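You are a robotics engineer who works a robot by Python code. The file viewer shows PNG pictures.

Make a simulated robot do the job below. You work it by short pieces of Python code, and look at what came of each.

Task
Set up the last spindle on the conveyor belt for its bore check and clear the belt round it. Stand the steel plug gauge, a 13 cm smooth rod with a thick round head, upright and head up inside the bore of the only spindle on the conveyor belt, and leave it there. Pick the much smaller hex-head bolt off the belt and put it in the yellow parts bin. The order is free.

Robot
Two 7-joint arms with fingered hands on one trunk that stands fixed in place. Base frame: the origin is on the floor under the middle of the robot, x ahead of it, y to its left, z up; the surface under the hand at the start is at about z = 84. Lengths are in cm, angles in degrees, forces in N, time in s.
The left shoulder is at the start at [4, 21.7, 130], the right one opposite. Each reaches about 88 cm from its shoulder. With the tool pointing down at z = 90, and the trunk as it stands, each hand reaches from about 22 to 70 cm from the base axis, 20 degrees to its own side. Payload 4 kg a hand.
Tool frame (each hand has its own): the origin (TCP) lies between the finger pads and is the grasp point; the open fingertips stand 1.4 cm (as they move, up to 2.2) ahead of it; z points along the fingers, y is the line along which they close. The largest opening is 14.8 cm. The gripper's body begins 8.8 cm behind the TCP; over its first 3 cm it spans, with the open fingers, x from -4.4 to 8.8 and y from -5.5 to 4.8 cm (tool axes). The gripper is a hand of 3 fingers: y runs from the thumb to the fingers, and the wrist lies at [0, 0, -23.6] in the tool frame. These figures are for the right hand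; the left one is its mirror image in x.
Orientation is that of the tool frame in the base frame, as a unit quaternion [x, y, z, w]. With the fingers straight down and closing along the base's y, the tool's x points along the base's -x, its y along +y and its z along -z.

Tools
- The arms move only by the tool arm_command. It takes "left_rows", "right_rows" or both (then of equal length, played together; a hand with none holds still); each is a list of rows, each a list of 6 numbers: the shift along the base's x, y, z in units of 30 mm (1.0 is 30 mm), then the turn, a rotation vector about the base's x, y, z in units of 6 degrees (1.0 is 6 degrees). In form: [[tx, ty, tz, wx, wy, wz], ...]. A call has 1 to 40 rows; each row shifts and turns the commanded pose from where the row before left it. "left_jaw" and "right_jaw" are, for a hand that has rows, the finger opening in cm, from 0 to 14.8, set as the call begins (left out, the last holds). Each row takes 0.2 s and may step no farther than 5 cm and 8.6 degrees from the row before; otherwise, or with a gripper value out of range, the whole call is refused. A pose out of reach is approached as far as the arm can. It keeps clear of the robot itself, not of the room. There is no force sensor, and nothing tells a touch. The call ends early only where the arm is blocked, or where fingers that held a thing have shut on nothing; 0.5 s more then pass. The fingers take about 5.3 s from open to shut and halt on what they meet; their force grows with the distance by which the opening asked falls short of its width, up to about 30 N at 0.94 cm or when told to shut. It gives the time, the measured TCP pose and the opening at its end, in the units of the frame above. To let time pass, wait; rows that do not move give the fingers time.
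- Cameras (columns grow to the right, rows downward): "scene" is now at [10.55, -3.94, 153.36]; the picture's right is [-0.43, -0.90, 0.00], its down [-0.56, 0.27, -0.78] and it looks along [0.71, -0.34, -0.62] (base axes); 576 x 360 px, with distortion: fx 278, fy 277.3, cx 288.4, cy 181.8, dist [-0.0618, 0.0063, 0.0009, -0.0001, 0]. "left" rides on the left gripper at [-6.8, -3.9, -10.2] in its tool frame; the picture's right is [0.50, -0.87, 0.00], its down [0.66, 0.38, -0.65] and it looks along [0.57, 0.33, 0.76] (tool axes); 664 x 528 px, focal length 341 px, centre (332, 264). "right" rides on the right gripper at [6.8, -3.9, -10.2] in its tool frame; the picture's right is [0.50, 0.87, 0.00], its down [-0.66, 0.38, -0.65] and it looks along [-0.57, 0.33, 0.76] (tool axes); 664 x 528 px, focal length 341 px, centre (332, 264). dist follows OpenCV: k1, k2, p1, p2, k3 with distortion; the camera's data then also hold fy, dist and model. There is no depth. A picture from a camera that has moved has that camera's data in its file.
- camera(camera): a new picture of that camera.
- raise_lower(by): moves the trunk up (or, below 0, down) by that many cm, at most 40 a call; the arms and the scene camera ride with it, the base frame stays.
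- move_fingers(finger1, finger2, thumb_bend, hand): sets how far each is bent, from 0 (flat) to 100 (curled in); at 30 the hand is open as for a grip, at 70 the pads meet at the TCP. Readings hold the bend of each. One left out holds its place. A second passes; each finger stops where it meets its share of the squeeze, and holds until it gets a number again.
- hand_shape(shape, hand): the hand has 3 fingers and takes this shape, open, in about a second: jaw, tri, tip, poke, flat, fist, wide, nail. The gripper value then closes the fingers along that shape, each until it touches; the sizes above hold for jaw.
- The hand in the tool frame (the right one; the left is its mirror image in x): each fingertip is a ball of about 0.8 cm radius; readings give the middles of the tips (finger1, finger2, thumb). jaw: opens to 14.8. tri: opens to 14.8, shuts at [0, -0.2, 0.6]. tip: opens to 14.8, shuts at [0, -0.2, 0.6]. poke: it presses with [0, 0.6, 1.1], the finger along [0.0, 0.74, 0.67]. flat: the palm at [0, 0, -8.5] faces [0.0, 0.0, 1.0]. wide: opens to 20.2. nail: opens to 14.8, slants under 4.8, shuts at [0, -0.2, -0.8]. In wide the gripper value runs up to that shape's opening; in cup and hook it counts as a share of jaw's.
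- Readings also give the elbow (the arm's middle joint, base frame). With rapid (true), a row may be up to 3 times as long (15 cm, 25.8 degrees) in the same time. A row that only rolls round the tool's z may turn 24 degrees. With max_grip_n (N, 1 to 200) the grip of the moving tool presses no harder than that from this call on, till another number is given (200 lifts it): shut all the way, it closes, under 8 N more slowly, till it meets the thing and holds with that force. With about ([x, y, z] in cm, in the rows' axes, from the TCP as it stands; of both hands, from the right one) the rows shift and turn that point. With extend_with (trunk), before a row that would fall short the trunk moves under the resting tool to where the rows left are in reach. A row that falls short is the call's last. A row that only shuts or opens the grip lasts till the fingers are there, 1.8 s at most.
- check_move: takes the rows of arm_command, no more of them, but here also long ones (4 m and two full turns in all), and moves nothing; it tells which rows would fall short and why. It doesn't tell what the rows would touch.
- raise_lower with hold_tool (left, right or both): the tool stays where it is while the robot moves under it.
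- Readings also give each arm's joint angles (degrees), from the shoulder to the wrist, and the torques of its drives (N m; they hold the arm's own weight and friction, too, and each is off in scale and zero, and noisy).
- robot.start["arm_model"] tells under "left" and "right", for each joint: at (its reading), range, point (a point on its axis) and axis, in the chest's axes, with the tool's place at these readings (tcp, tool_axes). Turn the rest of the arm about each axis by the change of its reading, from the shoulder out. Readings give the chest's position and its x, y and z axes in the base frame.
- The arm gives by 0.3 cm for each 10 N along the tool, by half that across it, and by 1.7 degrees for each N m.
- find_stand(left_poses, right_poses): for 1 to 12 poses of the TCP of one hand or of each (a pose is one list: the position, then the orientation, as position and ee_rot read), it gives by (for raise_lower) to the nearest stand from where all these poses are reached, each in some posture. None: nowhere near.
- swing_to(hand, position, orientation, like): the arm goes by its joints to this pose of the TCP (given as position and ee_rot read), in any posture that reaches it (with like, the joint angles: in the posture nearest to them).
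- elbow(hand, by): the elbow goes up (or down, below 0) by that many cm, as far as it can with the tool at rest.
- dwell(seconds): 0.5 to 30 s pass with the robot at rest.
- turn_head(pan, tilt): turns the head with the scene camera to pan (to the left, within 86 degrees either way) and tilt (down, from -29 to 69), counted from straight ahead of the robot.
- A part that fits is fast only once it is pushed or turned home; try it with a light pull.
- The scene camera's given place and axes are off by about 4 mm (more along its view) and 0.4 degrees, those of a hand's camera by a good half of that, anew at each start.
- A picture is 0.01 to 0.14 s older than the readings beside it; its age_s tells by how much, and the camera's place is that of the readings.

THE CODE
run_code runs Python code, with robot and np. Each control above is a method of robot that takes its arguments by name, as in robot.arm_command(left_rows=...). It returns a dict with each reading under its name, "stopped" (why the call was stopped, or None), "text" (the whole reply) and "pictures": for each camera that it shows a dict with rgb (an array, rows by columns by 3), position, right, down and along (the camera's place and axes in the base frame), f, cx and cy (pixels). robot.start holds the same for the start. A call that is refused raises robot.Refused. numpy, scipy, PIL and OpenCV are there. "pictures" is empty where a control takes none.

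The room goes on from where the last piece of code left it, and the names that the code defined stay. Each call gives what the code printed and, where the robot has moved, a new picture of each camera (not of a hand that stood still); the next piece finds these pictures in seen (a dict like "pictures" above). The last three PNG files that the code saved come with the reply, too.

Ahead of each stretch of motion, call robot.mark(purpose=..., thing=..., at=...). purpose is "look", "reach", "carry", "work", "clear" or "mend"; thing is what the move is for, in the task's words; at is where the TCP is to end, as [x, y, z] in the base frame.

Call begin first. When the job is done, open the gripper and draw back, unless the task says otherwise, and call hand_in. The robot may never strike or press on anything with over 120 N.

Request:
begin()

```text
The code runs in /workdir/runs/start0.
t: 0.0
left_position: [38.23, -2.37, 132.13]
left_ee_rot: [0.001, 1.0, -0.001, -0.001]
left_width: 14.79
left_shape: jaw
left_bend: [30.0, 30.0, 30.0]
left_fingertips: [[-7.07, 4.09, 0.6], [7.15, 4.15, 0.58], [-0.03, -8.23, 0.59]]
left_joint angles: [122.4, 10.3, -84.6, 95.8, -97.8, 119.5, -41.6]
left_joint torques: [16.38, 2.32, 5.88, -3.5, -0.18, 0.09, 0.03]
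left_elbow: [34.81, 25.18, 149.72]
right_position: [33.93, -50.42, 130.44]
right_ee_rot: [0.001, 1.0, -0.001, -0.001]
right_width: 14.81
right_shape: jaw
right_bend: [30.0, 30.0, 30.0]
right_fingertips: [[7.13, 4.1, 0.6], [-7.12, 4.1, 0.59], [0.1, -8.15, 0.65]]
right_joint angles: [111.0, -0.5, 69.1, 98.3, 15.0, 135.0, -65.6]
right_joint torques: [15.78, -2.43, -6.63, -2.49, -0.04, -0.11, 0.05]
right_elbow: [37.72, -24.19, 143.98]
trunk travel left (down, up): [-46.9, 3.7]
chest position: [0.63, -0.29, 131.08]
chest axes: [[1.0, 0.0, -0.0044], [0.0, 1.0, 0.0012], [0.0044, -0.0012, 1.0]]
head pan, tilt: [-25.5, 38.0]
at 0 s; pictures: scene, right, left
```

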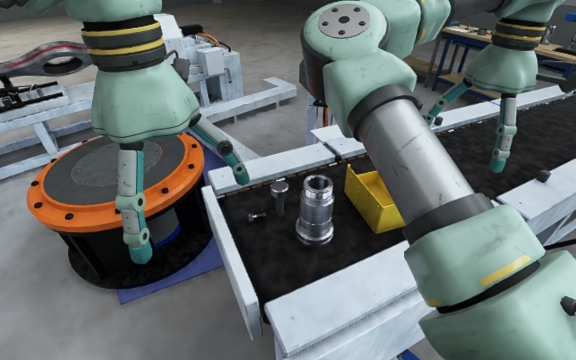

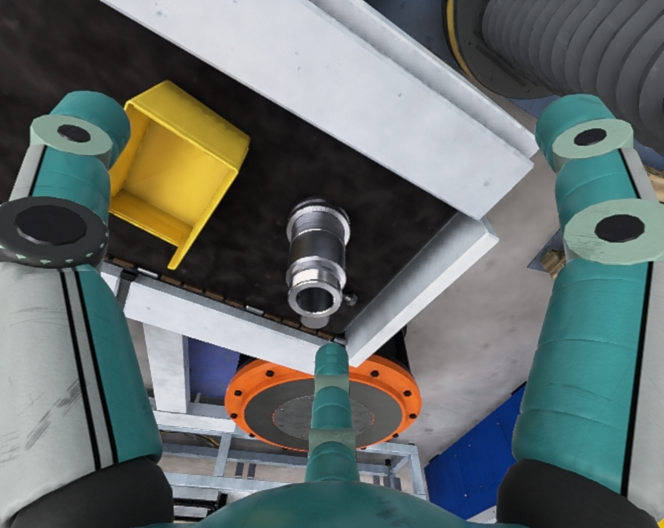

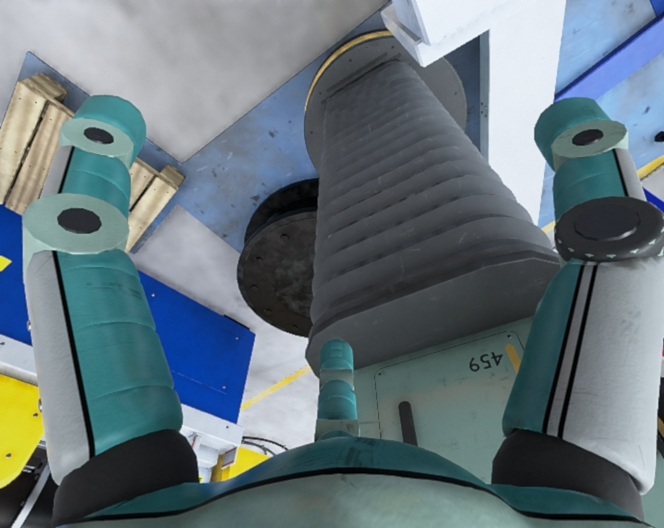

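```python
import numpy as np, cv2
from PIL import Image
S=robot.start
print(S.keys())
for k,p in S['pictures'].items():
    print(k,{a:(b if a!='rgb' else b.shape) for a,b in p.items()})
print(S['arm_model'])
def crop(p,box,s,name):
    im=Image.fromarray(p['rgb']).crop(box)
    im=im.resize((im.width*s,im.height*s),Image.BICUBIC); im.save(name)
P0=S['pictures']
crop(P0['scene'],(230,150,410,260),6,'a.png')
crop(P0['right'],(260,180,390,350),6,'b.png')
```

```text
dict_keys(['stopped', 'text', 't', 'left_position', 'left_ee_rot', 'left_width', 'left_shape', 'left_bend', 'left_fingertips', 'left_joint angles', 'left_joint torques', 'left_elbow', 'right_position', 'right_ee_rot', 'right_width', 'right_shape', 'right_bend', 'right_fingertips', 'right_joint angles', 'right_joint torques', 'right_elbow', 'trunk travel left (down, up)', 'chest position', 'chest axes', 'head pan, tilt', 'pictures', 'arm_model'])
scene {'position': array([ 10.55,  -3.94, 153.36]), 'right': array([-4.309e-01, -9.024e-01,  9.000e-04]), 'down': array([-0.5595,  0.2664, -0.7849]), 'along': array([ 0.7081, -0.3386, -0.6197]), 'f': 278.0, 'cx': 288.4, 'cy': 181.8, 'fy': 277.3, 'dist': array([-0.0618,  0.0063,  0.0009, -0.0001,  0.    ]), 'model': 'radial', 'age_s': 0.036, 'rgb': (360, 576, 3)}
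right {'position': array([ 26.94, -54.34, 140.59]), 'right': array([-5.001e-01,  8.659e-01,  4.000e-04]), 'down': array([0.6561, 0.3786, 0.6529]), 'along': array([ 0.5652,  0.3268, -0.7574]), 'f': 341.1, 'cx': 332.0, 'cy': 264.0, 'age_s': 0.041, 'rgb': (528, 664, 3)}
left {'position': array([ 45.23,  -6.28, 142.23]), 'right': array([-0.5001, -0.866 ,  0.0012]), 'down': array([-0.6543,  0.3787,  0.6546]), 'along': array([-0.5673,  0.3265, -0.756 ]), 'f': 341.1, 'cx': 332.0, 'cy': 264.0, 'age_s': 0.037, 'rgb': (528, 664, 3)}
{'left': {'at': [122.36, 10.33, -84.6, 95.75, -97.76, 119.54, -41.64], 'range': [[-66.0, 170.0], [-23.0, 147.0], [-147.0, 147.0], [2.0, 144.0], [-164.0, 164.0], [-164.0, 164.0], [-172.0, 172.0]], 'point': [[3.43, 14.79, -1.12], [3.43, 21.8, -1.13], [12.51, 23.78, 4.68], [34.0, 25.43, 18.76], [36.65, 16.85, 21.49], [36.95, -1.89, 23.8], [36.99, -1.91, 18.3]], 'axis': [[0.0, -1.0, 0.0012], [-0.5389, 0.001, 0.8424], [-0.8287, -0.1799, -0.53], [0.5507, -0.0935, -0.8294], [-0.016, 0.9923, -0.1225], [0.6436, 0.5766, 0.5033], [-0.0075, 0.0029, 1.0]], 'slides': [False, False, False, False, False, False, False], 'tcp': [37.13, -1.96, 0.23], 'tool_axes': [[-1.0, 0.0003, -0.0075], [0.0003, 1.0, -0.0029], [0.0075, -0.0029, -1.0]]}, 'right': {'at': [111.02, -0.52, 69.06, 98.35, 14.95, 135.01, -65.65], 'range': [[-66.0, 170.0], [-23.0, 147.0], [-147.0, 147.0], [2.0, 144.0], [-164.0, 164.0], [-164.0, 164.0], [-172.0, 172.0]], 'point': [[3.43, -14.49, -1.09], [3.43, -21.51, -1.08], [13.64, -21.4, 2.9], [37.1, -23.97, 13.19], [37.54, -32.57, 16.91], [32.71, -50.04, 22.22], [32.75, -50.06, 16.72]], 'axis': [[0.0, -1.0, 0.0012], [0.3628, -0.0011, -0.9319], [0.9318, 0.0095, 0.3628], [0.3419, -0.3584, -0.8687], [-0.2557, -0.925, 0.281], [0.3601, -0.7907, -0.4951], [0.0075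, -0.0031, -1.0]], 'slides': [False, False, False, False, False, False, False], 'tcp': [32.89, -50.11, -1.35], 'tool_axes': [[-1.0, 0.0008, -0.0075], [0.0008, 1.0, -0.003], [0.0075, -0.0031, -1.0]]}}
at 0 s; pictures: a.png, b.png
```

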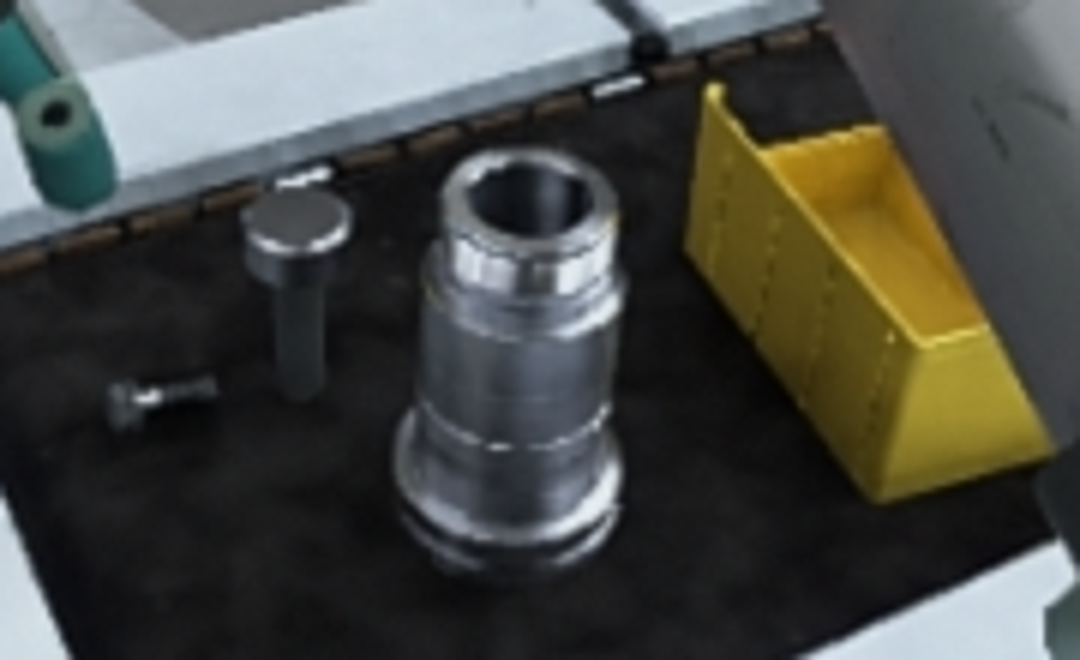

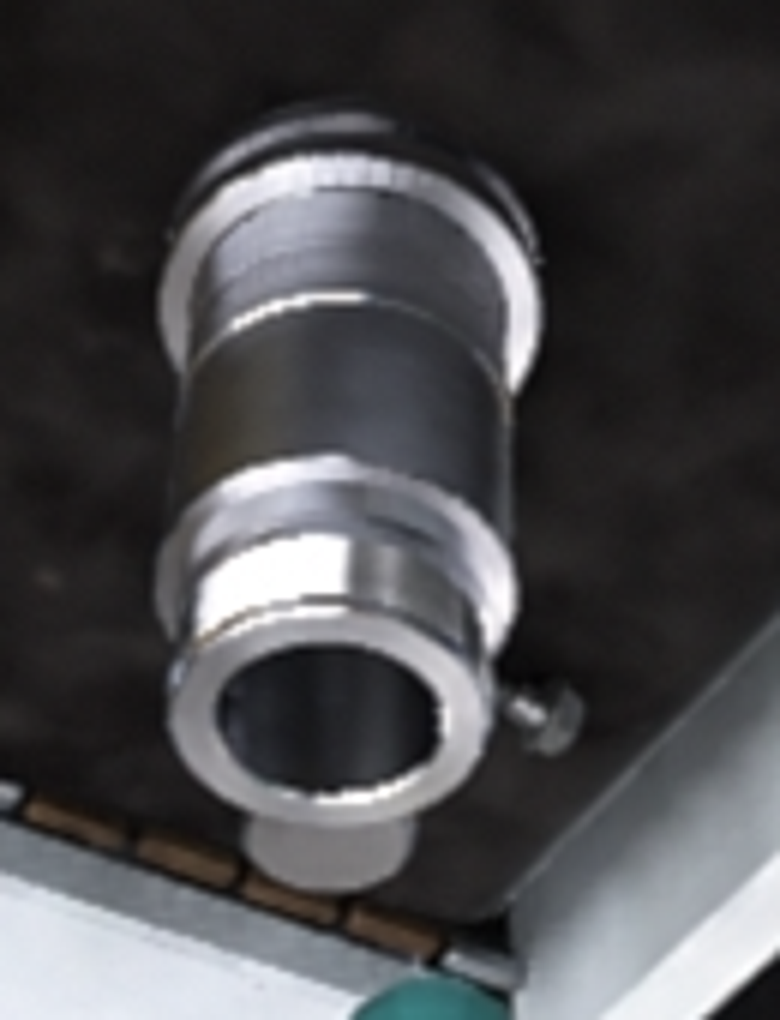

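```python
def ray(p,u,v):
    f=p['f'];fy=p.get('fy',f)
    if 'dist' in p:
        K=np.array([[f,0,p['cx']],[0,fy,p['cy']],[0,0,1]])
        x,y=cv2.undistortPoints(np.array([[[u,v]]],float),K,np.array(p['dist']))[0,0]
    else: x,y=(u-p['cx'])/f,(v-p['cy'])/fy
    d=np.array(p['along'])+x*np.array(p['right'])+y*np.array(p['down'])
    return np.array(p['position'],float),d/np.linalg.norm(d)
def proj(p,X):
    X=np.atleast_2d(X)-p['position']
    c=np.stack([X@p['right'],X@p['down'],X@p['along']],1)
    f=p['f'];fy=p.get('fy',f)
    K=np.array([[f,0,p['cx']],[0,fy,p['cy']],[0,0,1]])
    return cv2.projectPoints(c,np.zeros(3),np.zeros(3),K,np.array(p.get('dist',np.zeros(5))))[0][:,0]
def tri(*rs):
    A=0;b=0
    for o,d in rs:
        M=np.eye(3)-np.outer(d,d);A=A+M;b=b+M@o
    X=np.linalg.solve(A,b)
    return X.round(2),[round(float(np.linalg.norm(np.cross(X-o,d))),2) for o,d in rs]
def onz(p,u,v,z):
    o,d=ray(p,u,v);return (o+d*(z-o[2])/d[2]).round(2)
sc=lambda u,v:(230+u/6,150+v/6)
rc=lambda u,v:(260+u/6,180+v/6)
s0,r0=P0['scene'],P0['right']
print('spindle top',tri(ray(s0,*sc(528,198)),ray(r0,*rc(330,718))))
print('gauge top',tri(ray(s0,*sc(298,216)),ray(r0,*rc(329,835))))
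print('bolt head',tri(ray(s0,*sc(125,405)),ray(r0,*rc(555,720))))
print('bin tip',tri(ray(s0,*sc(713,88)),ray(r0,172,267)))
print('bin back corner',tri(ray(s0,*sc(918,343)),ray(r0,238,170)))
print('bin back corner bottom',tri(ray(s0,*sc(880,500)),ray(r0,250,138)))
print('white',tri(ray(s0,*sc(617,88)),ray(r0,148,273)))
print('white',tri(ray(s0,*sc(305,179)),ray(r0,255,311)))
crop(P0['right'],(90,60,290,300),5,'b.png')
```

```text
spindle top (array([ 61.4 , -37.51, 104.95]), [0.29, 0.29])
gauge top (array([ 73.86, -31.2 ,  96.98]), [0.23, 0.23])
bolt head (array([ 75.24, -20.96,  85.88]), [0.21, 0.21])
bin tip (array([ 74.81, -58.82,  96.38]), [0.34, 0.34])
bin back corner (array([ 51.88, -55.04,  96.57]), [0.37, 0.37])
bin back corner bottom (array([ 51.85, -55.48,  84.95]), [0.21, 0.21])
white (array([ 91.8 , -64.24,  84.38]), [0.1, 0.1])
white (array([ 90.97, -39.06,  85.05]), [0.06, 0.06])
at 0 s; pictures: b.png
```

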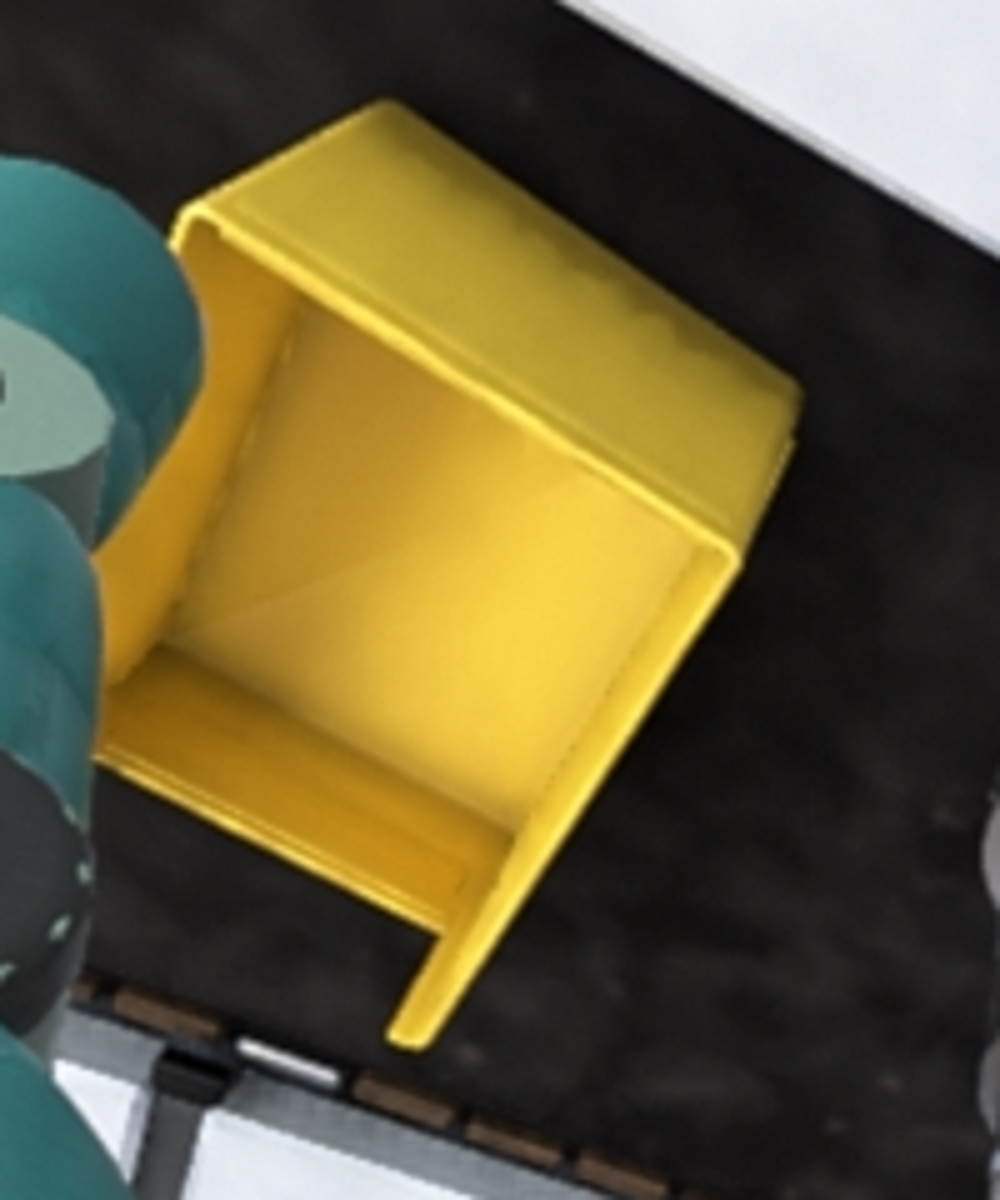

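```python
from scipy.spatial.transform import Rotation as R
from scipy.optimize import least_squares
print('gauge foot',onz(s0,*sc(301,388),84),onz(s0,*sc(301,388),84.5))
print('bolt',onz(s0,*sc(112,408),85.2),onz(s0,*sc(215,385),84.8))
for uv in [(128,101),(238,170),(172,267)]: print('bin rim',onz(r0,*uv,96.4))
for uv in [(167,80),(250,138),(122,189),(193,227)]: print('bin floor',onz(r0,*uv,84.7))
crop(s0,(180,130,420,360),5,'a.png')
crop(r0,(300,100,560,400),4,'b.png')
AM=S['arm_model']
def fk(hand,q,chest=None,axes=None,allp=False):
    m=AM[hand]; Rm=np.eye(3);t=np.zeros(3);pts=[]
    for i in range(7):
        a=np.array(m['axis'][i]);a=a/np.linalg.norm(a);p=np.array(m['point'][i])
        pts.append(Rm@p+t)
        Ri=R.from_rotvec(a*np.radians(q[i]-m['at'][i])).as_matrix()
        t=Rm@(p-Ri@p)+t;Rm=Rm@Ri
    C=np.array(S['chest axes'] if axes is None else axes).T;c=np.array(S['chest position'] if chest is None else chest)
    pos=C@(Rm@np.array(m['tcp'])+t)+c;rot=C@Rm@np.array(m['tool_axes']).T
    if allp: return pos,rot,np.array([C@p+c for p in pts])
    return pos,rot
print(fk('right',S['right_joint angles'],allp=True))
for e in (2,10,20,30,40):
    q=list(S['right_joint angles']);q[3]=e
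    _,_,p=fk('right',q,allp=True);print(e,np.linalg.norm(p[5]-p[1]))
```

```text
gauge foot [ 74.24 -31.21  84.  ] [ 73.78 -31.01  84.5 ]
bolt [ 76.27 -20.4   85.2 ] [ 75.86 -26.5   84.8 ]
bin rim [ 49.69 -69.71  96.4 ]
bin rim [ 51.56 -55.1   96.4 ]
bin rim [ 74.29 -58.81  96.4 ]
bin floor [ 49.76 -69.26  84.7 ]
bin floor [ 51.74 -55.53  84.7 ]
bin floor [ 72.14 -72.3   84.7 ]
bin floor [ 74.02 -58.87  84.7 ]
(array([ 33.54286328, -50.41446681, 129.50154659]), array([[-1.00003309e+00,  6.43087675e-04,  3.10477540e-03],
       [ 6.65899875e-04,  1.00000404e+00, -1.69913649e-03],
       [-3.10341002e-03, -1.60310185e-03, -1.00003707e+00]]), array([[  4.055204  , -14.778692  , 129.95752   ],
       [  4.05524855, -21.798704  , 129.959096  ],
       [ 14.28416729, -21.6973052 , 133.89074654],
       [ 37.79286409, -24.2893359 , 144.06407717],
       [ 38.25759257, -32.8952706 , 147.76736676],
       [ 33.46645659, -50.37748454, 153.07243012],
       [ 33.48228585, -50.38978106, 147.57222763]]))
2 64.39884197152485
10 64.58724590078076
20 64.38835535525996
30 63.70847465053788
40 62.55307247715777
at 0 s; pictures: a.png, b.png
```

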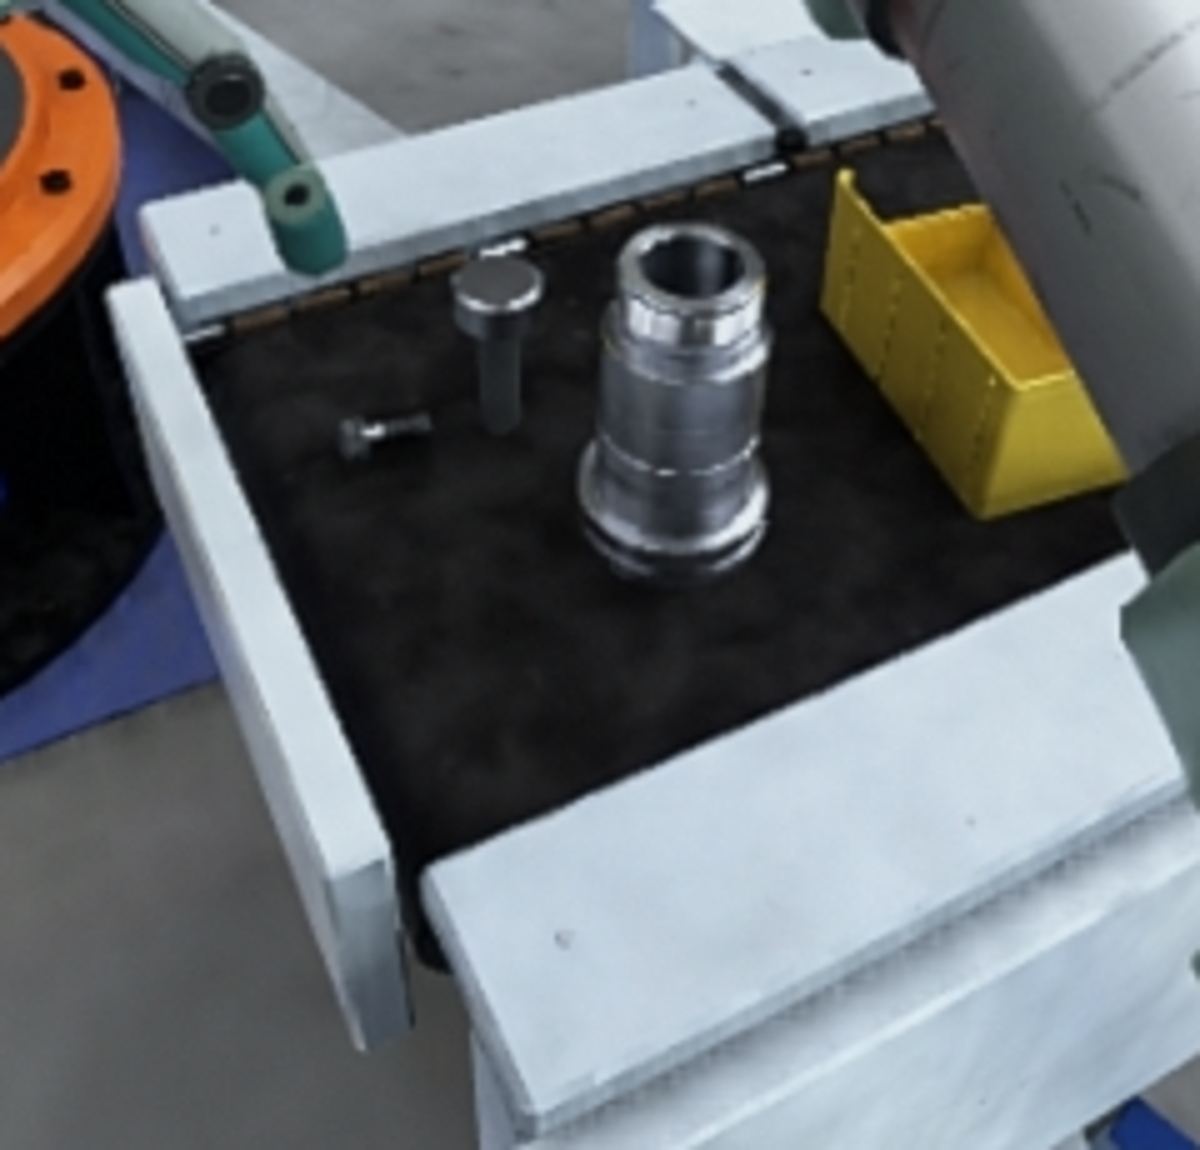

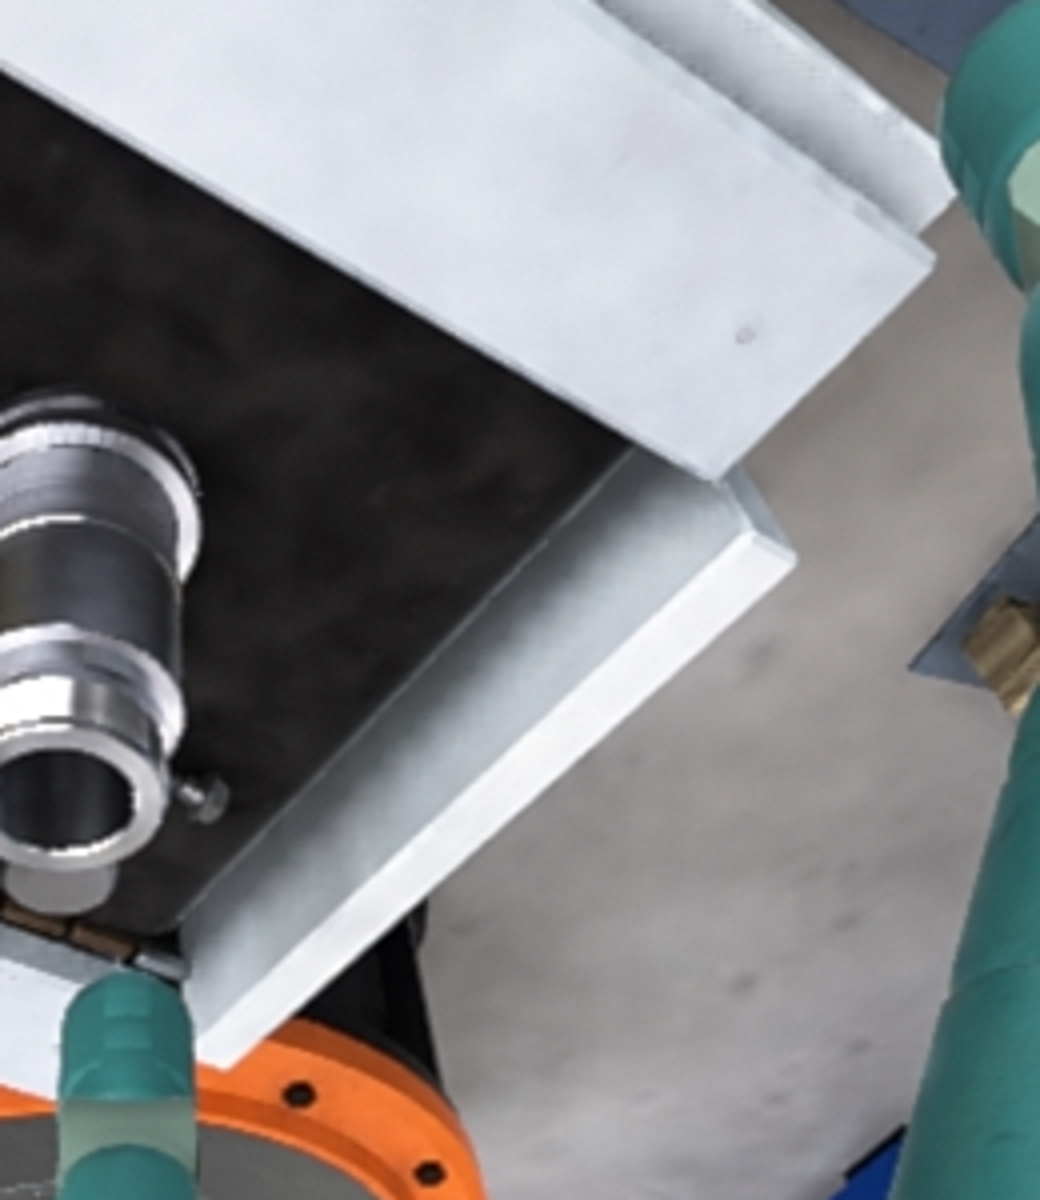

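```python
sa=lambda u,v:(180+u/5,130+v/5); ra=lambda u,v:(300+u/4,100+v/4)
print('endplate near outer',tri(ray(s0,*sa(330,878)),ray(r0,*ra(795,562))))
print('endplate near inner',tri(ray(s0,*sa(388,855)),ray(r0,*ra(752,530))))
print('endplate far outer',tri(ray(s0,*sa(108,290)),ray(r0,*ra(228,1068))))
print('rail inner corner',tri(ray(s0,*sa(425,870)),ray(r0,*ra(713,482))))
print('rail outer corner',tri(ray(s0,*sa(535,1115)),ray(r0,*ra(932,266))))
print('rail mark',tri(ray(s0,*sa(565,938)),ray(r0,*ra(745,335))))
R0=R.from_quat([0,1,0,0])
def ori(az,tilt,roll):
    # tool z leans by tilt toward azimuth az; roll = yaw about vertical before the lean
    a=np.radians(az)
    return R.from_rotvec(np.radians(tilt)*np.array([np.sin(a),-np.cos(a),0]))*R.from_euler('z',roll,degrees=True)*R0
print(ori(0,30,0).as_matrix().round(2))
for tilt in (20,25,30,35,40,50):
  for roll in (0,90,-90):
    r=robot.find_stand(right_poses=[[76,-23,85.5]+list(ori(0,tilt,roll).as_quat())])
    r2=robot.find_stand(right_poses=[[74,-31,96]+list(ori(0,tilt,roll).as_quat())])
    print(tilt,roll,r['text'][:150].replace('\n',' '),'|',r2['text'][:150].replace('\n',' '))
```

```text
endplate near outer (array([44.21, -9.03, 90.41]), [0.03, 0.03])
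endplate near inner (array([ 44.06, -11.94,  90.3 ]), [0.15, 0.15])
endplate far outer (array([92.62, -8.81, 90.17]), [0.17, 0.17])
rail inner corner (array([ 43.8 , -13.6 ,  87.99]), [0.14, 0.14])
rail outer corner (array([ 31.54, -13.67,  87.91]), [0.03, 0.03])
rail mark (array([ 37.65, -18.22,  88.39]), [0.13, 0.13])
[[-0.87  0.    0.5 ]
 [ 0.    1.    0.  ]
 [-0.5   0.   -0.87]]
20 0 by: None | by: None
20 90 by: None | by: None
20 -90 by: None | by: None
25 0 by: None | by: -10.0
25 90 by: None | by: -10.0
25 -90 by: None | by: -10.0
30 0 by: -20.0 | by: -10.0
30 90 by: -20.0 | by: -10.0
30 -90 by: -20.0 | by: -10.0
35 0 by: -20.0 | by: -10.0
35 90 by: -20.0 | by: -10.0
35 -90 by: -20.0 | by: -10.0
40 0 by: -20.0 | by: -10.0
40 90 by: -20.0 | by: -10.0
40 -90 by: -20.0 | by: -10.0
50 0 by: -30.0 | by: -20.0
50 90 by: -30.0 | by: -20.0
50 -90 by: -30.0 | by: -20.0
at 0 s; pictures: scene
```

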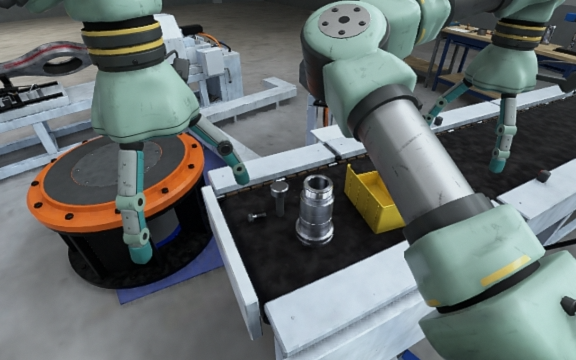

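```python
st=S
def pose(st,h='right'): return np.array(st[h+'_position'],float),R.from_quat(st[h+'_ee_rot'])
def seg(p0,r0_,p1,r1,n):
    dp=(np.array(p1)-p0)/n/3; dw=np.degrees((r1*r0_.inv()).as_rotvec())/n/6
    return [list(map(float,np.r_[dp,dw]))]*n
p,r=pose(S)
for roll in (-90,90):
  for x in (72,73,74,75,76,77):
    o=ori(0,20,roll);t=np.array([x,-23,108.])
    w=t-23.6*o.as_matrix()[:,2]
    res=robot.check_move(right_rows=seg(p,r,t,o,20))
    print(roll,x,round(np.linalg.norm(w-[4.05,-21.8,130]),1),res['text'][:400].replace('\n',' '))
print(res.keys())
```

```text
-90 72 59.9 right hand would fall short: row 20 (row 20: the arm would meet the other arm; short by 0.9 cm and 2.0 degrees; another posture of the arm reaches the last pose; with extend_with the robot looks for a place from which the rows are in reach) right fingertips at the last pose, as now bent (base frame): [[75.9, -15.7, 108.8], [75.9, -29.9, 108.8], [64.4, -22.9, 104.6]]
-90 73 60.9 every row is in reach right fingertips at the last pose, as now bent (base frame): [[76.9, -15.7, 108.8], [76.9, -29.9, 108.8], [65.4, -22.9, 104.6]]
-90 74 61.9 every row is in reach right fingertips at the last pose, as now bent (base frame): [[77.9, -15.7, 108.8], [77.9, -29.9, 108.8], [66.4, -22.9, 104.6]]
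-90 75 62.9 every row is in reach right fingertips at the last pose, as now bent (base frame): [[78.9, -15.7, 108.8], [78.9, -29.9, 108.8], [67.4, -22.9, 104.6]]
-90 76 63.9 every row is in reach right fingertips at the last pose, as now bent (base frame): [[79.9, -15.7, 108.8], [79.9, -29.9, 108.8], [68.4, -22.9, 104.6]]
-90 77 64.9 right hand would fall short: row 20 (row 20: the arm is stretched; short by 0.4 cm and 1.0 degrees; no clear posture reaches the last pose from here; it does with the tool turned by [0.0, -15.0, 0.0] degrees about the base axes; with extend_with the robot looks for a place from which the rows are in reach) right fingertips at the last pose, as now bent (base frame): [[80.9, -15.7, 108.8], [80.9, -
90 72 59.9 every row is in reach right fingertips at the last pose, as now bent (base frame): [[68.2, -30.0, 106.0], [68.2, -15.8, 106.0], [79.8, -22.8, 110.2]]
90 73 60.9 every row is in reach right fingertips at the last pose, as now bent (base frame): [[69.2, -30.0, 106.0], [69.2, -15.8, 106.0], [80.8, -22.8, 110.2]]
90 74 61.9 every row is in reach right fingertips at the last pose, as now bent (base frame): [[70.2, -30.0, 106.0], [70.2, -15.8, 106.0], [81.8, -22.8, 110.2]]
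90 75 62.9 every row is in reach right fingertips at the last pose, as now bent (base frame): [[71.2, -30.0, 106.0], [71.2, -15.8, 106.0], [82.8, -22.8, 110.2]]
90 76 63.9 every row is in reach right fingertips at the last pose, as now bent (base frame): [[72.2, -30.0, 106.0], [72.2, -15.8, 106.0], [83.8, -22.8, 110.2]]
90 77 64.9 every row is in reach right fingertips at the last pose, as now bent (base frame): [[73.2, -30.0, 106.0], [73.2, -15.8, 106.0], [84.8, -22.8, 110.2]]
dict_keys(['stopped', 'text', 'every row is in reach', 'right fingertips at the last pose, as now bent (base frame)', 'pictures'])
at 0 s; pictures: scene
```

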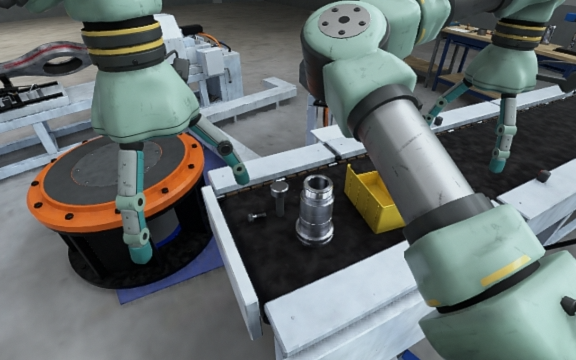

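```python
robot.mark(purpose='reach',thing='steel plug gauge',at=[74,-31.2,96])
st=robot.raise_lower(by=-19)
print(st['text'])
p,r=pose(st)
oG=ori(-8,18,82)
W1=np.array([61.5,-30.8,114])
rows=seg(p,r,W1,oG,14)
print(robot.check_move(right_rows=rows+seg(W1,oG,[73,-31,104],oG,5)+seg(np.array([73,-31,104]),oG,[74,-31.2,96],oG,5))['text'])
```

```text
t: 3.0
left_position: [38.18, -2.24, 113.19]
left_ee_rot: [0.001, 1.0, -0.001, -0.001]
left_width: 14.79
left_shape: jaw
left_bend: [30.0, 30.0, 30.0]
left_fingertips: [[-7.07, 4.09, 0.6], [7.15, 4.15, 0.58], [-0.03, -8.23, 0.59]]
left_joint angles: [122.3, 10.3, -84.6, 95.7, -97.8, 119.7, -41.8]
left_joint torques: [15.45, 3.19, 5.74, -3.62, -0.19, -0.07, 0.11]
left_elbow: [34.43, 25.15, 130.81]
right_position: [34.08, -50.35, 111.48]
right_ee_rot: [0.002, 1.0, -0.001, -0.001]
right_width: 14.81
right_shape: jaw
right_bend: [30.0, 30.0, 30.0]
right_fingertips: [[7.13, 4.1, 0.6], [-7.12, 4.1, 0.59], [0.1, -8.15, 0.65]]
right_joint angles: [110.9, -0.5, 69.1, 98.1, 14.9, 135.2, -65.6]
right_joint torques: [15.46, -3.1, -6.58, -2.26, 0.02, -0.17, 0.04]
right_elbow: [37.59, -24.3, 125.0]
trunk travel left (down, up): [-27.9, 22.7]
chest position: [0.42, -0.1, 112.28]
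chest axes: [[1.0, 0.0, -0.0042], [0.0, 1.0, 0.0012], [0.0042, -0.0012, 1.0]]
head pan, tilt: [-25.5, 38.0]
every row is in reach
right fingertips at the last pose, as now bent (base frame): [[69.2, -37.6, 94.0], [71.1, -23.5, 94.0], [81.7, -32.2, 97.8]]
at 3 s; pictures: scene, right, left
```

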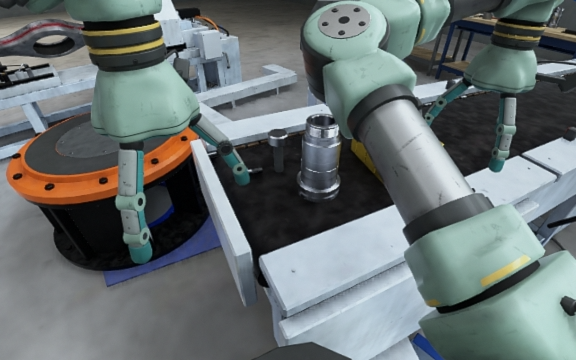

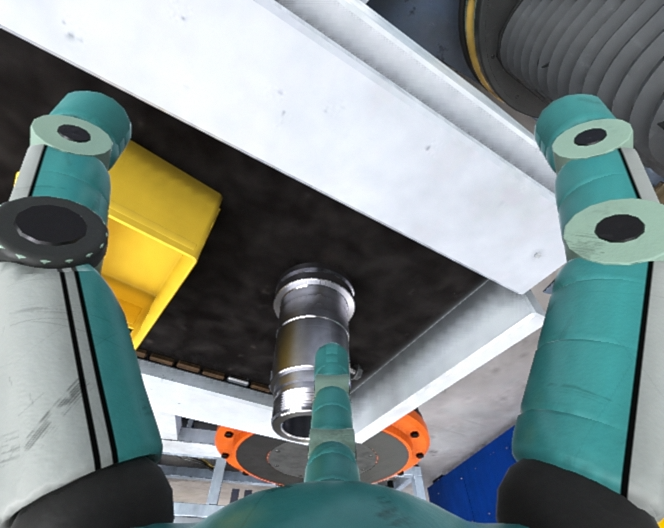

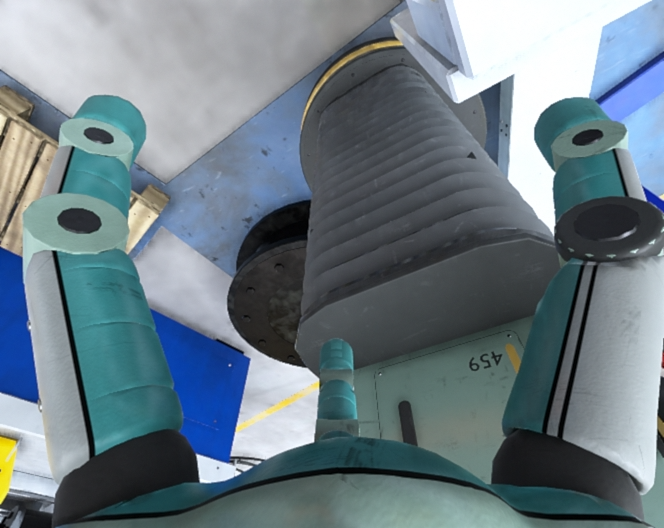

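```python
P1=dict(seen); s1,r1=P1['scene'],P1['right']
crop(s1,(230,100,370,210),8,'a.png')
p,r=pose(st)
camT=dict(position=r.inv().apply(r1['position']-p),**{k:r.inv().apply(r1[k]) for k in('right','down','along')})
print(camT)
def vcam(p,r):
    d={k:r.apply(camT[k]) for k in camT};d['position']=d['position']+p;d.update(f=341.1,cx=332,cy=264);return d
for W in ([60,-31,114],[62,-30.8,114],[62,-31.5,113],[63,-32,113]):
    c=vcam(np.array(W),oG);print(W,c['position'].round(1),proj(c,np.array([[61.4,-37.5,105],[61.4,-37.5,85],[74,-31.2,97],[74,-31.2,84],[76,-23,85]])).round().tolist())
for rr in (8.2,6.3,5.3,3.6):
    print(rr,proj(c,np.array(W)+oG.apply([[rr*.866,rr/2,1.2],[-rr*.866,rr/2,1.2],[0,-rr,1.2]])).round().tolist())
```

```text
{'position': array([  6.95472189,  -3.93818771, -10.17826709]), 'right': array([ 0.50286451,  0.86439254, -0.00182853]), 'down': array([-0.65517948,  0.37972209, -0.6531713 ]), 'along': array([-0.56390507,  0.32967143,  0.75721682])}
[60, -31, 114] [ 59.6 -38.  124.9] [[404.0, 48.0], [423.0, 52.0], [231.0, 62.0], [291.0, 60.0], [252.0, 125.0]]
[62, -30.8, 114] [ 61.6 -37.8 124.9] [[443.0, 63.0], [443.0, 59.0], [254.0, 72.0], [308.0, 67.0], [267.0, 131.0]]
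[62, -31.5, 113] [ 61.6 -38.5 123.9] [[435.0, 79.0], [438.0, 67.0], [246.0, 82.0], [303.0, 74.0], [262.0, 138.0]]
[63, -32, 113] [ 62.6 -39.  123.9] [[447.0, 100.0], [445.0, 77.0], [256.0, 94.0], [310.0, 83.0], [269.0, 146.0]]
8.2 [[546.0, 127.0], [329.0, 350.0], [111.0, 126.0]]
6.3 [[487.0, 155.0], [329.0, 328.0], [171.0, 155.0]]
5.3 [[458.0, 169.0], [329.0, 316.0], [200.0, 168.0]]
3.6 [[413.0, 190.0], [329.0, 292.0], [245.0, 190.0]]
at 3 s; pictures: a.png
```

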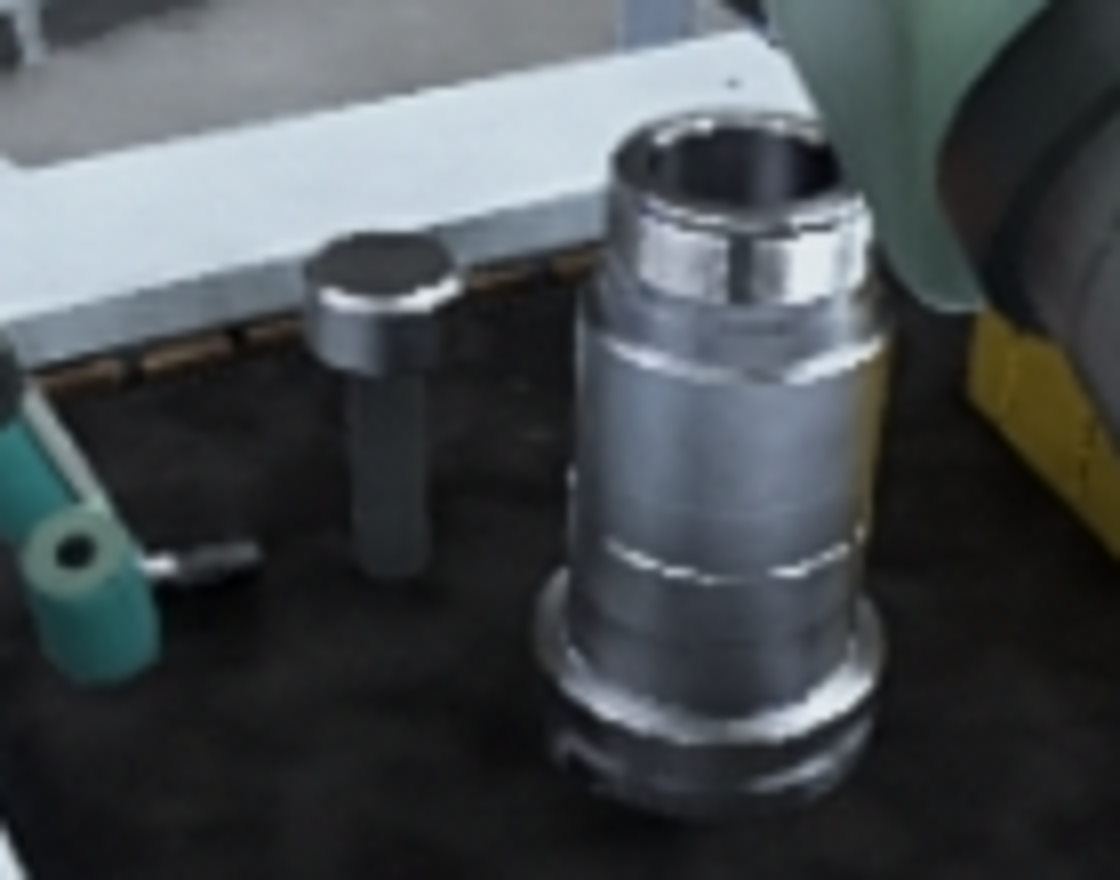

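```python
W1=np.array([61.5,-31.8,113.5])
rows=seg(p,r,W1,oG,12)
print(robot.check_move(right_rows=rows)['text'])
robot.mark(purpose='reach',thing='steel plug gauge',at=[74,-31.2,96])
st=robot.arm_command(right_rows=rows,right_jaw=12.5)
print(st['text'])
```

```text
every row is in reach
right fingertips at the last pose, as now bent (base frame): [[56.7, -38.2, 111.5], [58.6, -24.1, 111.5], [69.2, -32.8, 115.3]]
t: 7.0
left_position: [38.21, -2.22, 113.02]
left_ee_rot: [0.001, 1.0, -0.001, -0.001]
left_width: 14.79
left_shape: jaw
left_bend: [30.0, 30.0, 30.0]
left_fingertips: [[-7.07, 4.09, 0.6], [7.15, 4.15, 0.58], [-0.03, -8.23, 0.59]]
left_joint angles: [122.3, 10.3, -84.5, 95.7, -97.8, 119.7, -41.7]
left_joint torques: [16.82, 2.27, 5.67, -3.63, -0.14, 0.02, 0.05]
left_elbow: [34.43, 25.15, 130.81]
right_position: [61.41, -31.7, 113.6]
right_ee_rot: [-0.648, 0.745, -0.117, 0.102]
right_width: 12.23
right_shape: jaw
right_bend: [36.0, 36.0, 37.0]
right_fingertips: [[6.08, 3.51, 0.57], [-6.08, 3.52, 0.53], [0.04, -7.07, 0.61]]
right_joint angles: [132.9, -16.1, 124.7, 71.4, 30.5, 86.4, -60.4]
right_joint torques: [18.39, -0.25, -5.05, -4.3, 0.16, -0.3, 0.06]
right_elbow: [31.46, -14.16, 133.97]
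right joints allow a turn about the tool's z of: [100.0, -130.0]
trunk travel left (down, up): [-27.9, 22.7]
chest position: [0.45, -0.23, 112.02]
chest axes: [[1.0, 0.0, -0.0044], [0.0, 1.0, 0.0004], [0.0044, -0.0004, 1.0]]
head pan, tilt: [-25.5, 38.0]
at 7 s; pictures: scene, right
```

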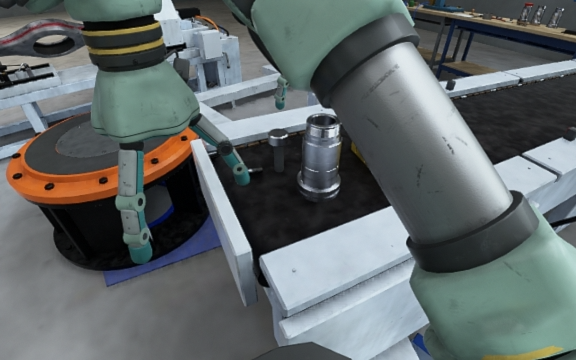

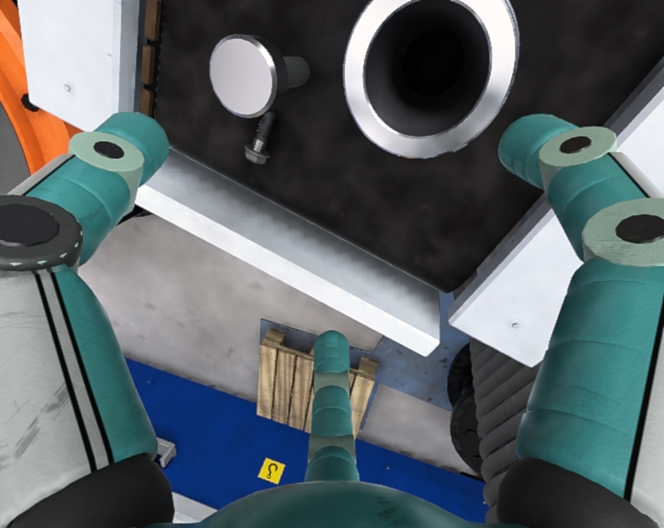

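```python
P2=dict(seen); s2,r2=P2['scene'],P2['right']
def cropg(p,box,s,name,g=0.5):
    a=(255*(p['rgb']/255.)**g).astype(np.uint8)
    im=Image.fromarray(a).crop(box); im.resize((im.width*s,im.height*s),Image.BICUBIC).save(name)
cropg(r2,(330,0,530,170),6,'a.png',0.45)
cropg(r2,(195,20,325,180),7,'b.png',0.6)
print({k:v for k,v in r2.items() if k!='rgb'})
```

```text
{'position': array([ 61.09, -38.53, 124.33]), 'right': array([-0.8855, -0.3811, -0.2658]), 'down': array([-0.4647,  0.727 ,  0.5054]), 'along': array([ 6.000e-04,  5.711e-01, -8.209e-01]), 'f': 341.1, 'cx': 332.0, 'cy': 264.0, 'age_s': 0.032}
at 7 s; pictures: a.png, b.png
```

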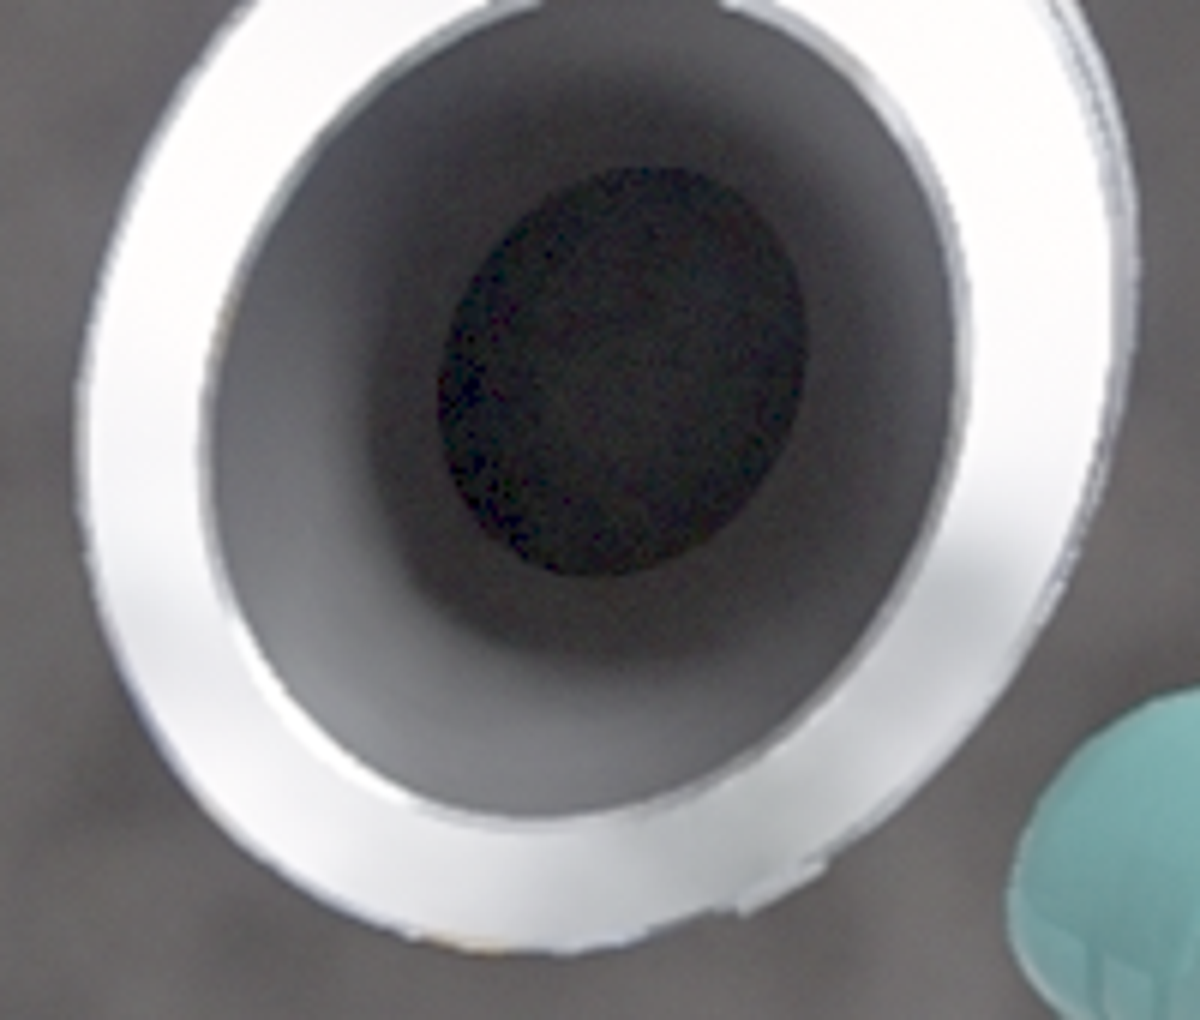

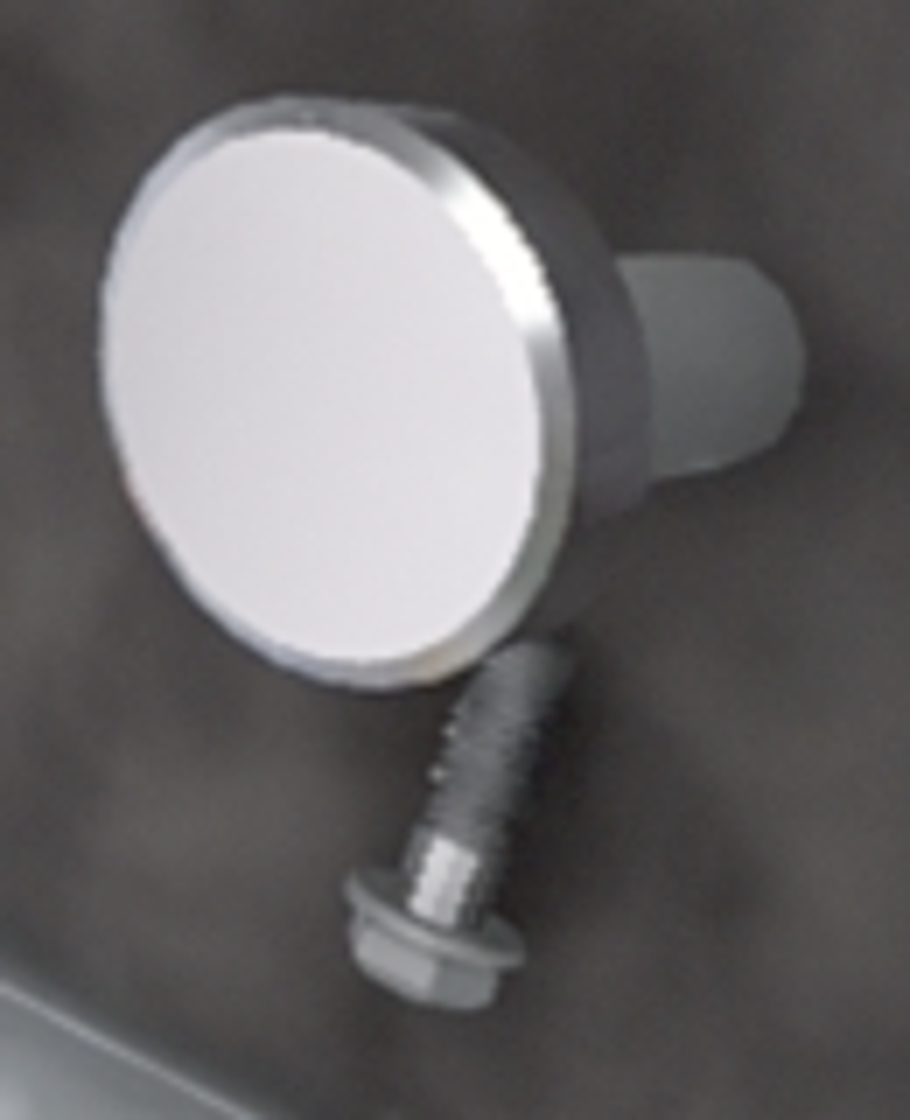

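```python
def circ(pts):
    pts=np.array(pts)[:,:2];A=np.c_[2*pts,np.ones(len(pts))];b=(pts**2).sum(1)
    x=np.linalg.lstsq(A,b,rcond=None)[0];rr=np.sqrt(x[2]+x[0]**2+x[1]**2)
    return x[:2].round(2),round(2*rr,2),round(np.std(np.linalg.norm(pts-x[:2],axis=1)),3)
A=lambda u,v:(330+u/6,v/6);B=lambda u,v:(195+u/7,20+v/7)
bore=[(545,3),(400,82),(290,200),(222,360),(217,480),(245,620),(320,730),(420,797),(540,818),(680,790),(800,705),(900,565),(950,400),(945,240),(890,105),(800,28)]
floor=[(650,166),(540,210),(460,310),(437,410),(470,515),(590,577),(700,545),(780,450),(808,330),(770,220)]
outer=[(243,0),(130,190),(76,420),(100,640),(220,835),(400,930),(560,952),(900,810),(1050,610),(1125,400),(1135,200),(1055,0)]
htop=[(290,129),(180,180),(110,290),(106,370),(150,520),(250,630),(360,660),(470,612),(535,490),(530,350),(460,220),(380,150)]
hout=[(300,95),(190,135),(115,250),(100,360),(145,525),(250,650),(375,692),(490,650),(570,510),(570,350),(500,205),(400,120)]
for z in (104.5,105,105.5): print(z,'bore',circ([onz(r2,*A(*q),z) for q in bore]),'outer',circ([onz(r2,*A(*q),z) for q in outer]))
print('floor',circ([onz(r2,*A(*q),84.2) for q in floor]))
for z in (96.5,97,97.5): print(z,'head top',circ([onz(r2,*B(*q),z) for q in htop]),'outer',circ([onz(r2,*B(*q),z-.3) for q in hout]))
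c=circ([onz(r2,*A(*q),105) for q in bore])[0];ub=proj(r2,np.r_[c,105])[0]
c=circ([onz(r2,*B(*q),97) for q in htop])[0];ug=proj(r2,np.r_[c,97])[0]
s1c=lambda u,v:(230+u/8,100+v/8)
print(tri(ray(r2,*ub),ray(r0,*rc(330,718))),tri(ray(r2,*ub),ray(s0,*sc(528,198))),tri(ray(r2,*ub),ray(s1,*s1c(742,163))))
print(tri(ray(r2,*ug),ray(r0,*rc(329,835))),tri(ray(r2,*ug),ray(s0,*sc(298,216))),tri(ray(r2,*ug),ray(s1,*s1c(383,263))))
```

```text
104.5 bore (array([ 61.43, -37.49]), np.float64(5.9), np.float64(0.031)) outer (array([ 61.43, -37.46]), np.float64(8.33), np.float64(0.034))
105 bore (array([ 61.42, -37.51]), np.float64(5.75), np.float64(0.03)) outer (array([ 61.42, -37.49]), np.float64(8.13), np.float64(0.035))
105.5 bore (array([ 61.41, -37.54]), np.float64(5.6), np.float64(0.03)) outer (array([ 61.41, -37.52]), np.float64(7.91), np.float64(0.035))
floor (array([ 61.46, -37.48]), np.float64(5.79), np.float64(0.034))
96.5 head top (array([ 74.41, -30.99]), np.float64(5.34), np.float64(0.039)) outer (array([ 74.37, -30.98]), np.float64(6.0), np.float64(0.015))
97 head top (array([ 74.18, -31.13]), np.float64(5.25), np.float64(0.037)) outer (array([ 74.13, -31.12]), np.float64(5.89), np.float64(0.017))
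97.5 head top (array([ 73.94, -31.26]), np.float64(5.16), np.float64(0.036)) outer (array([ 73.89, -31.25]), np.float64(5.79), np.float64(0.017))
(array([ 61.42, -37.46, 104.53]), [0.03, 0.03]) (array([ 61.45, -37.47, 105.26]), [0.06, 0.06]) (array([ 61.47, -37.44, 105.24]), [0.1, 0.1])
(array([ 74.67, -30.79,  95.94]), [0.05, 0.05]) (array([ 74.09, -31.19,  97.13]), [0.04, 0.04]) (array([ 74.12, -31.14,  97.19]), [0.04, 0.04])
at 7 s; pictures: none, as the robot has not moved
```

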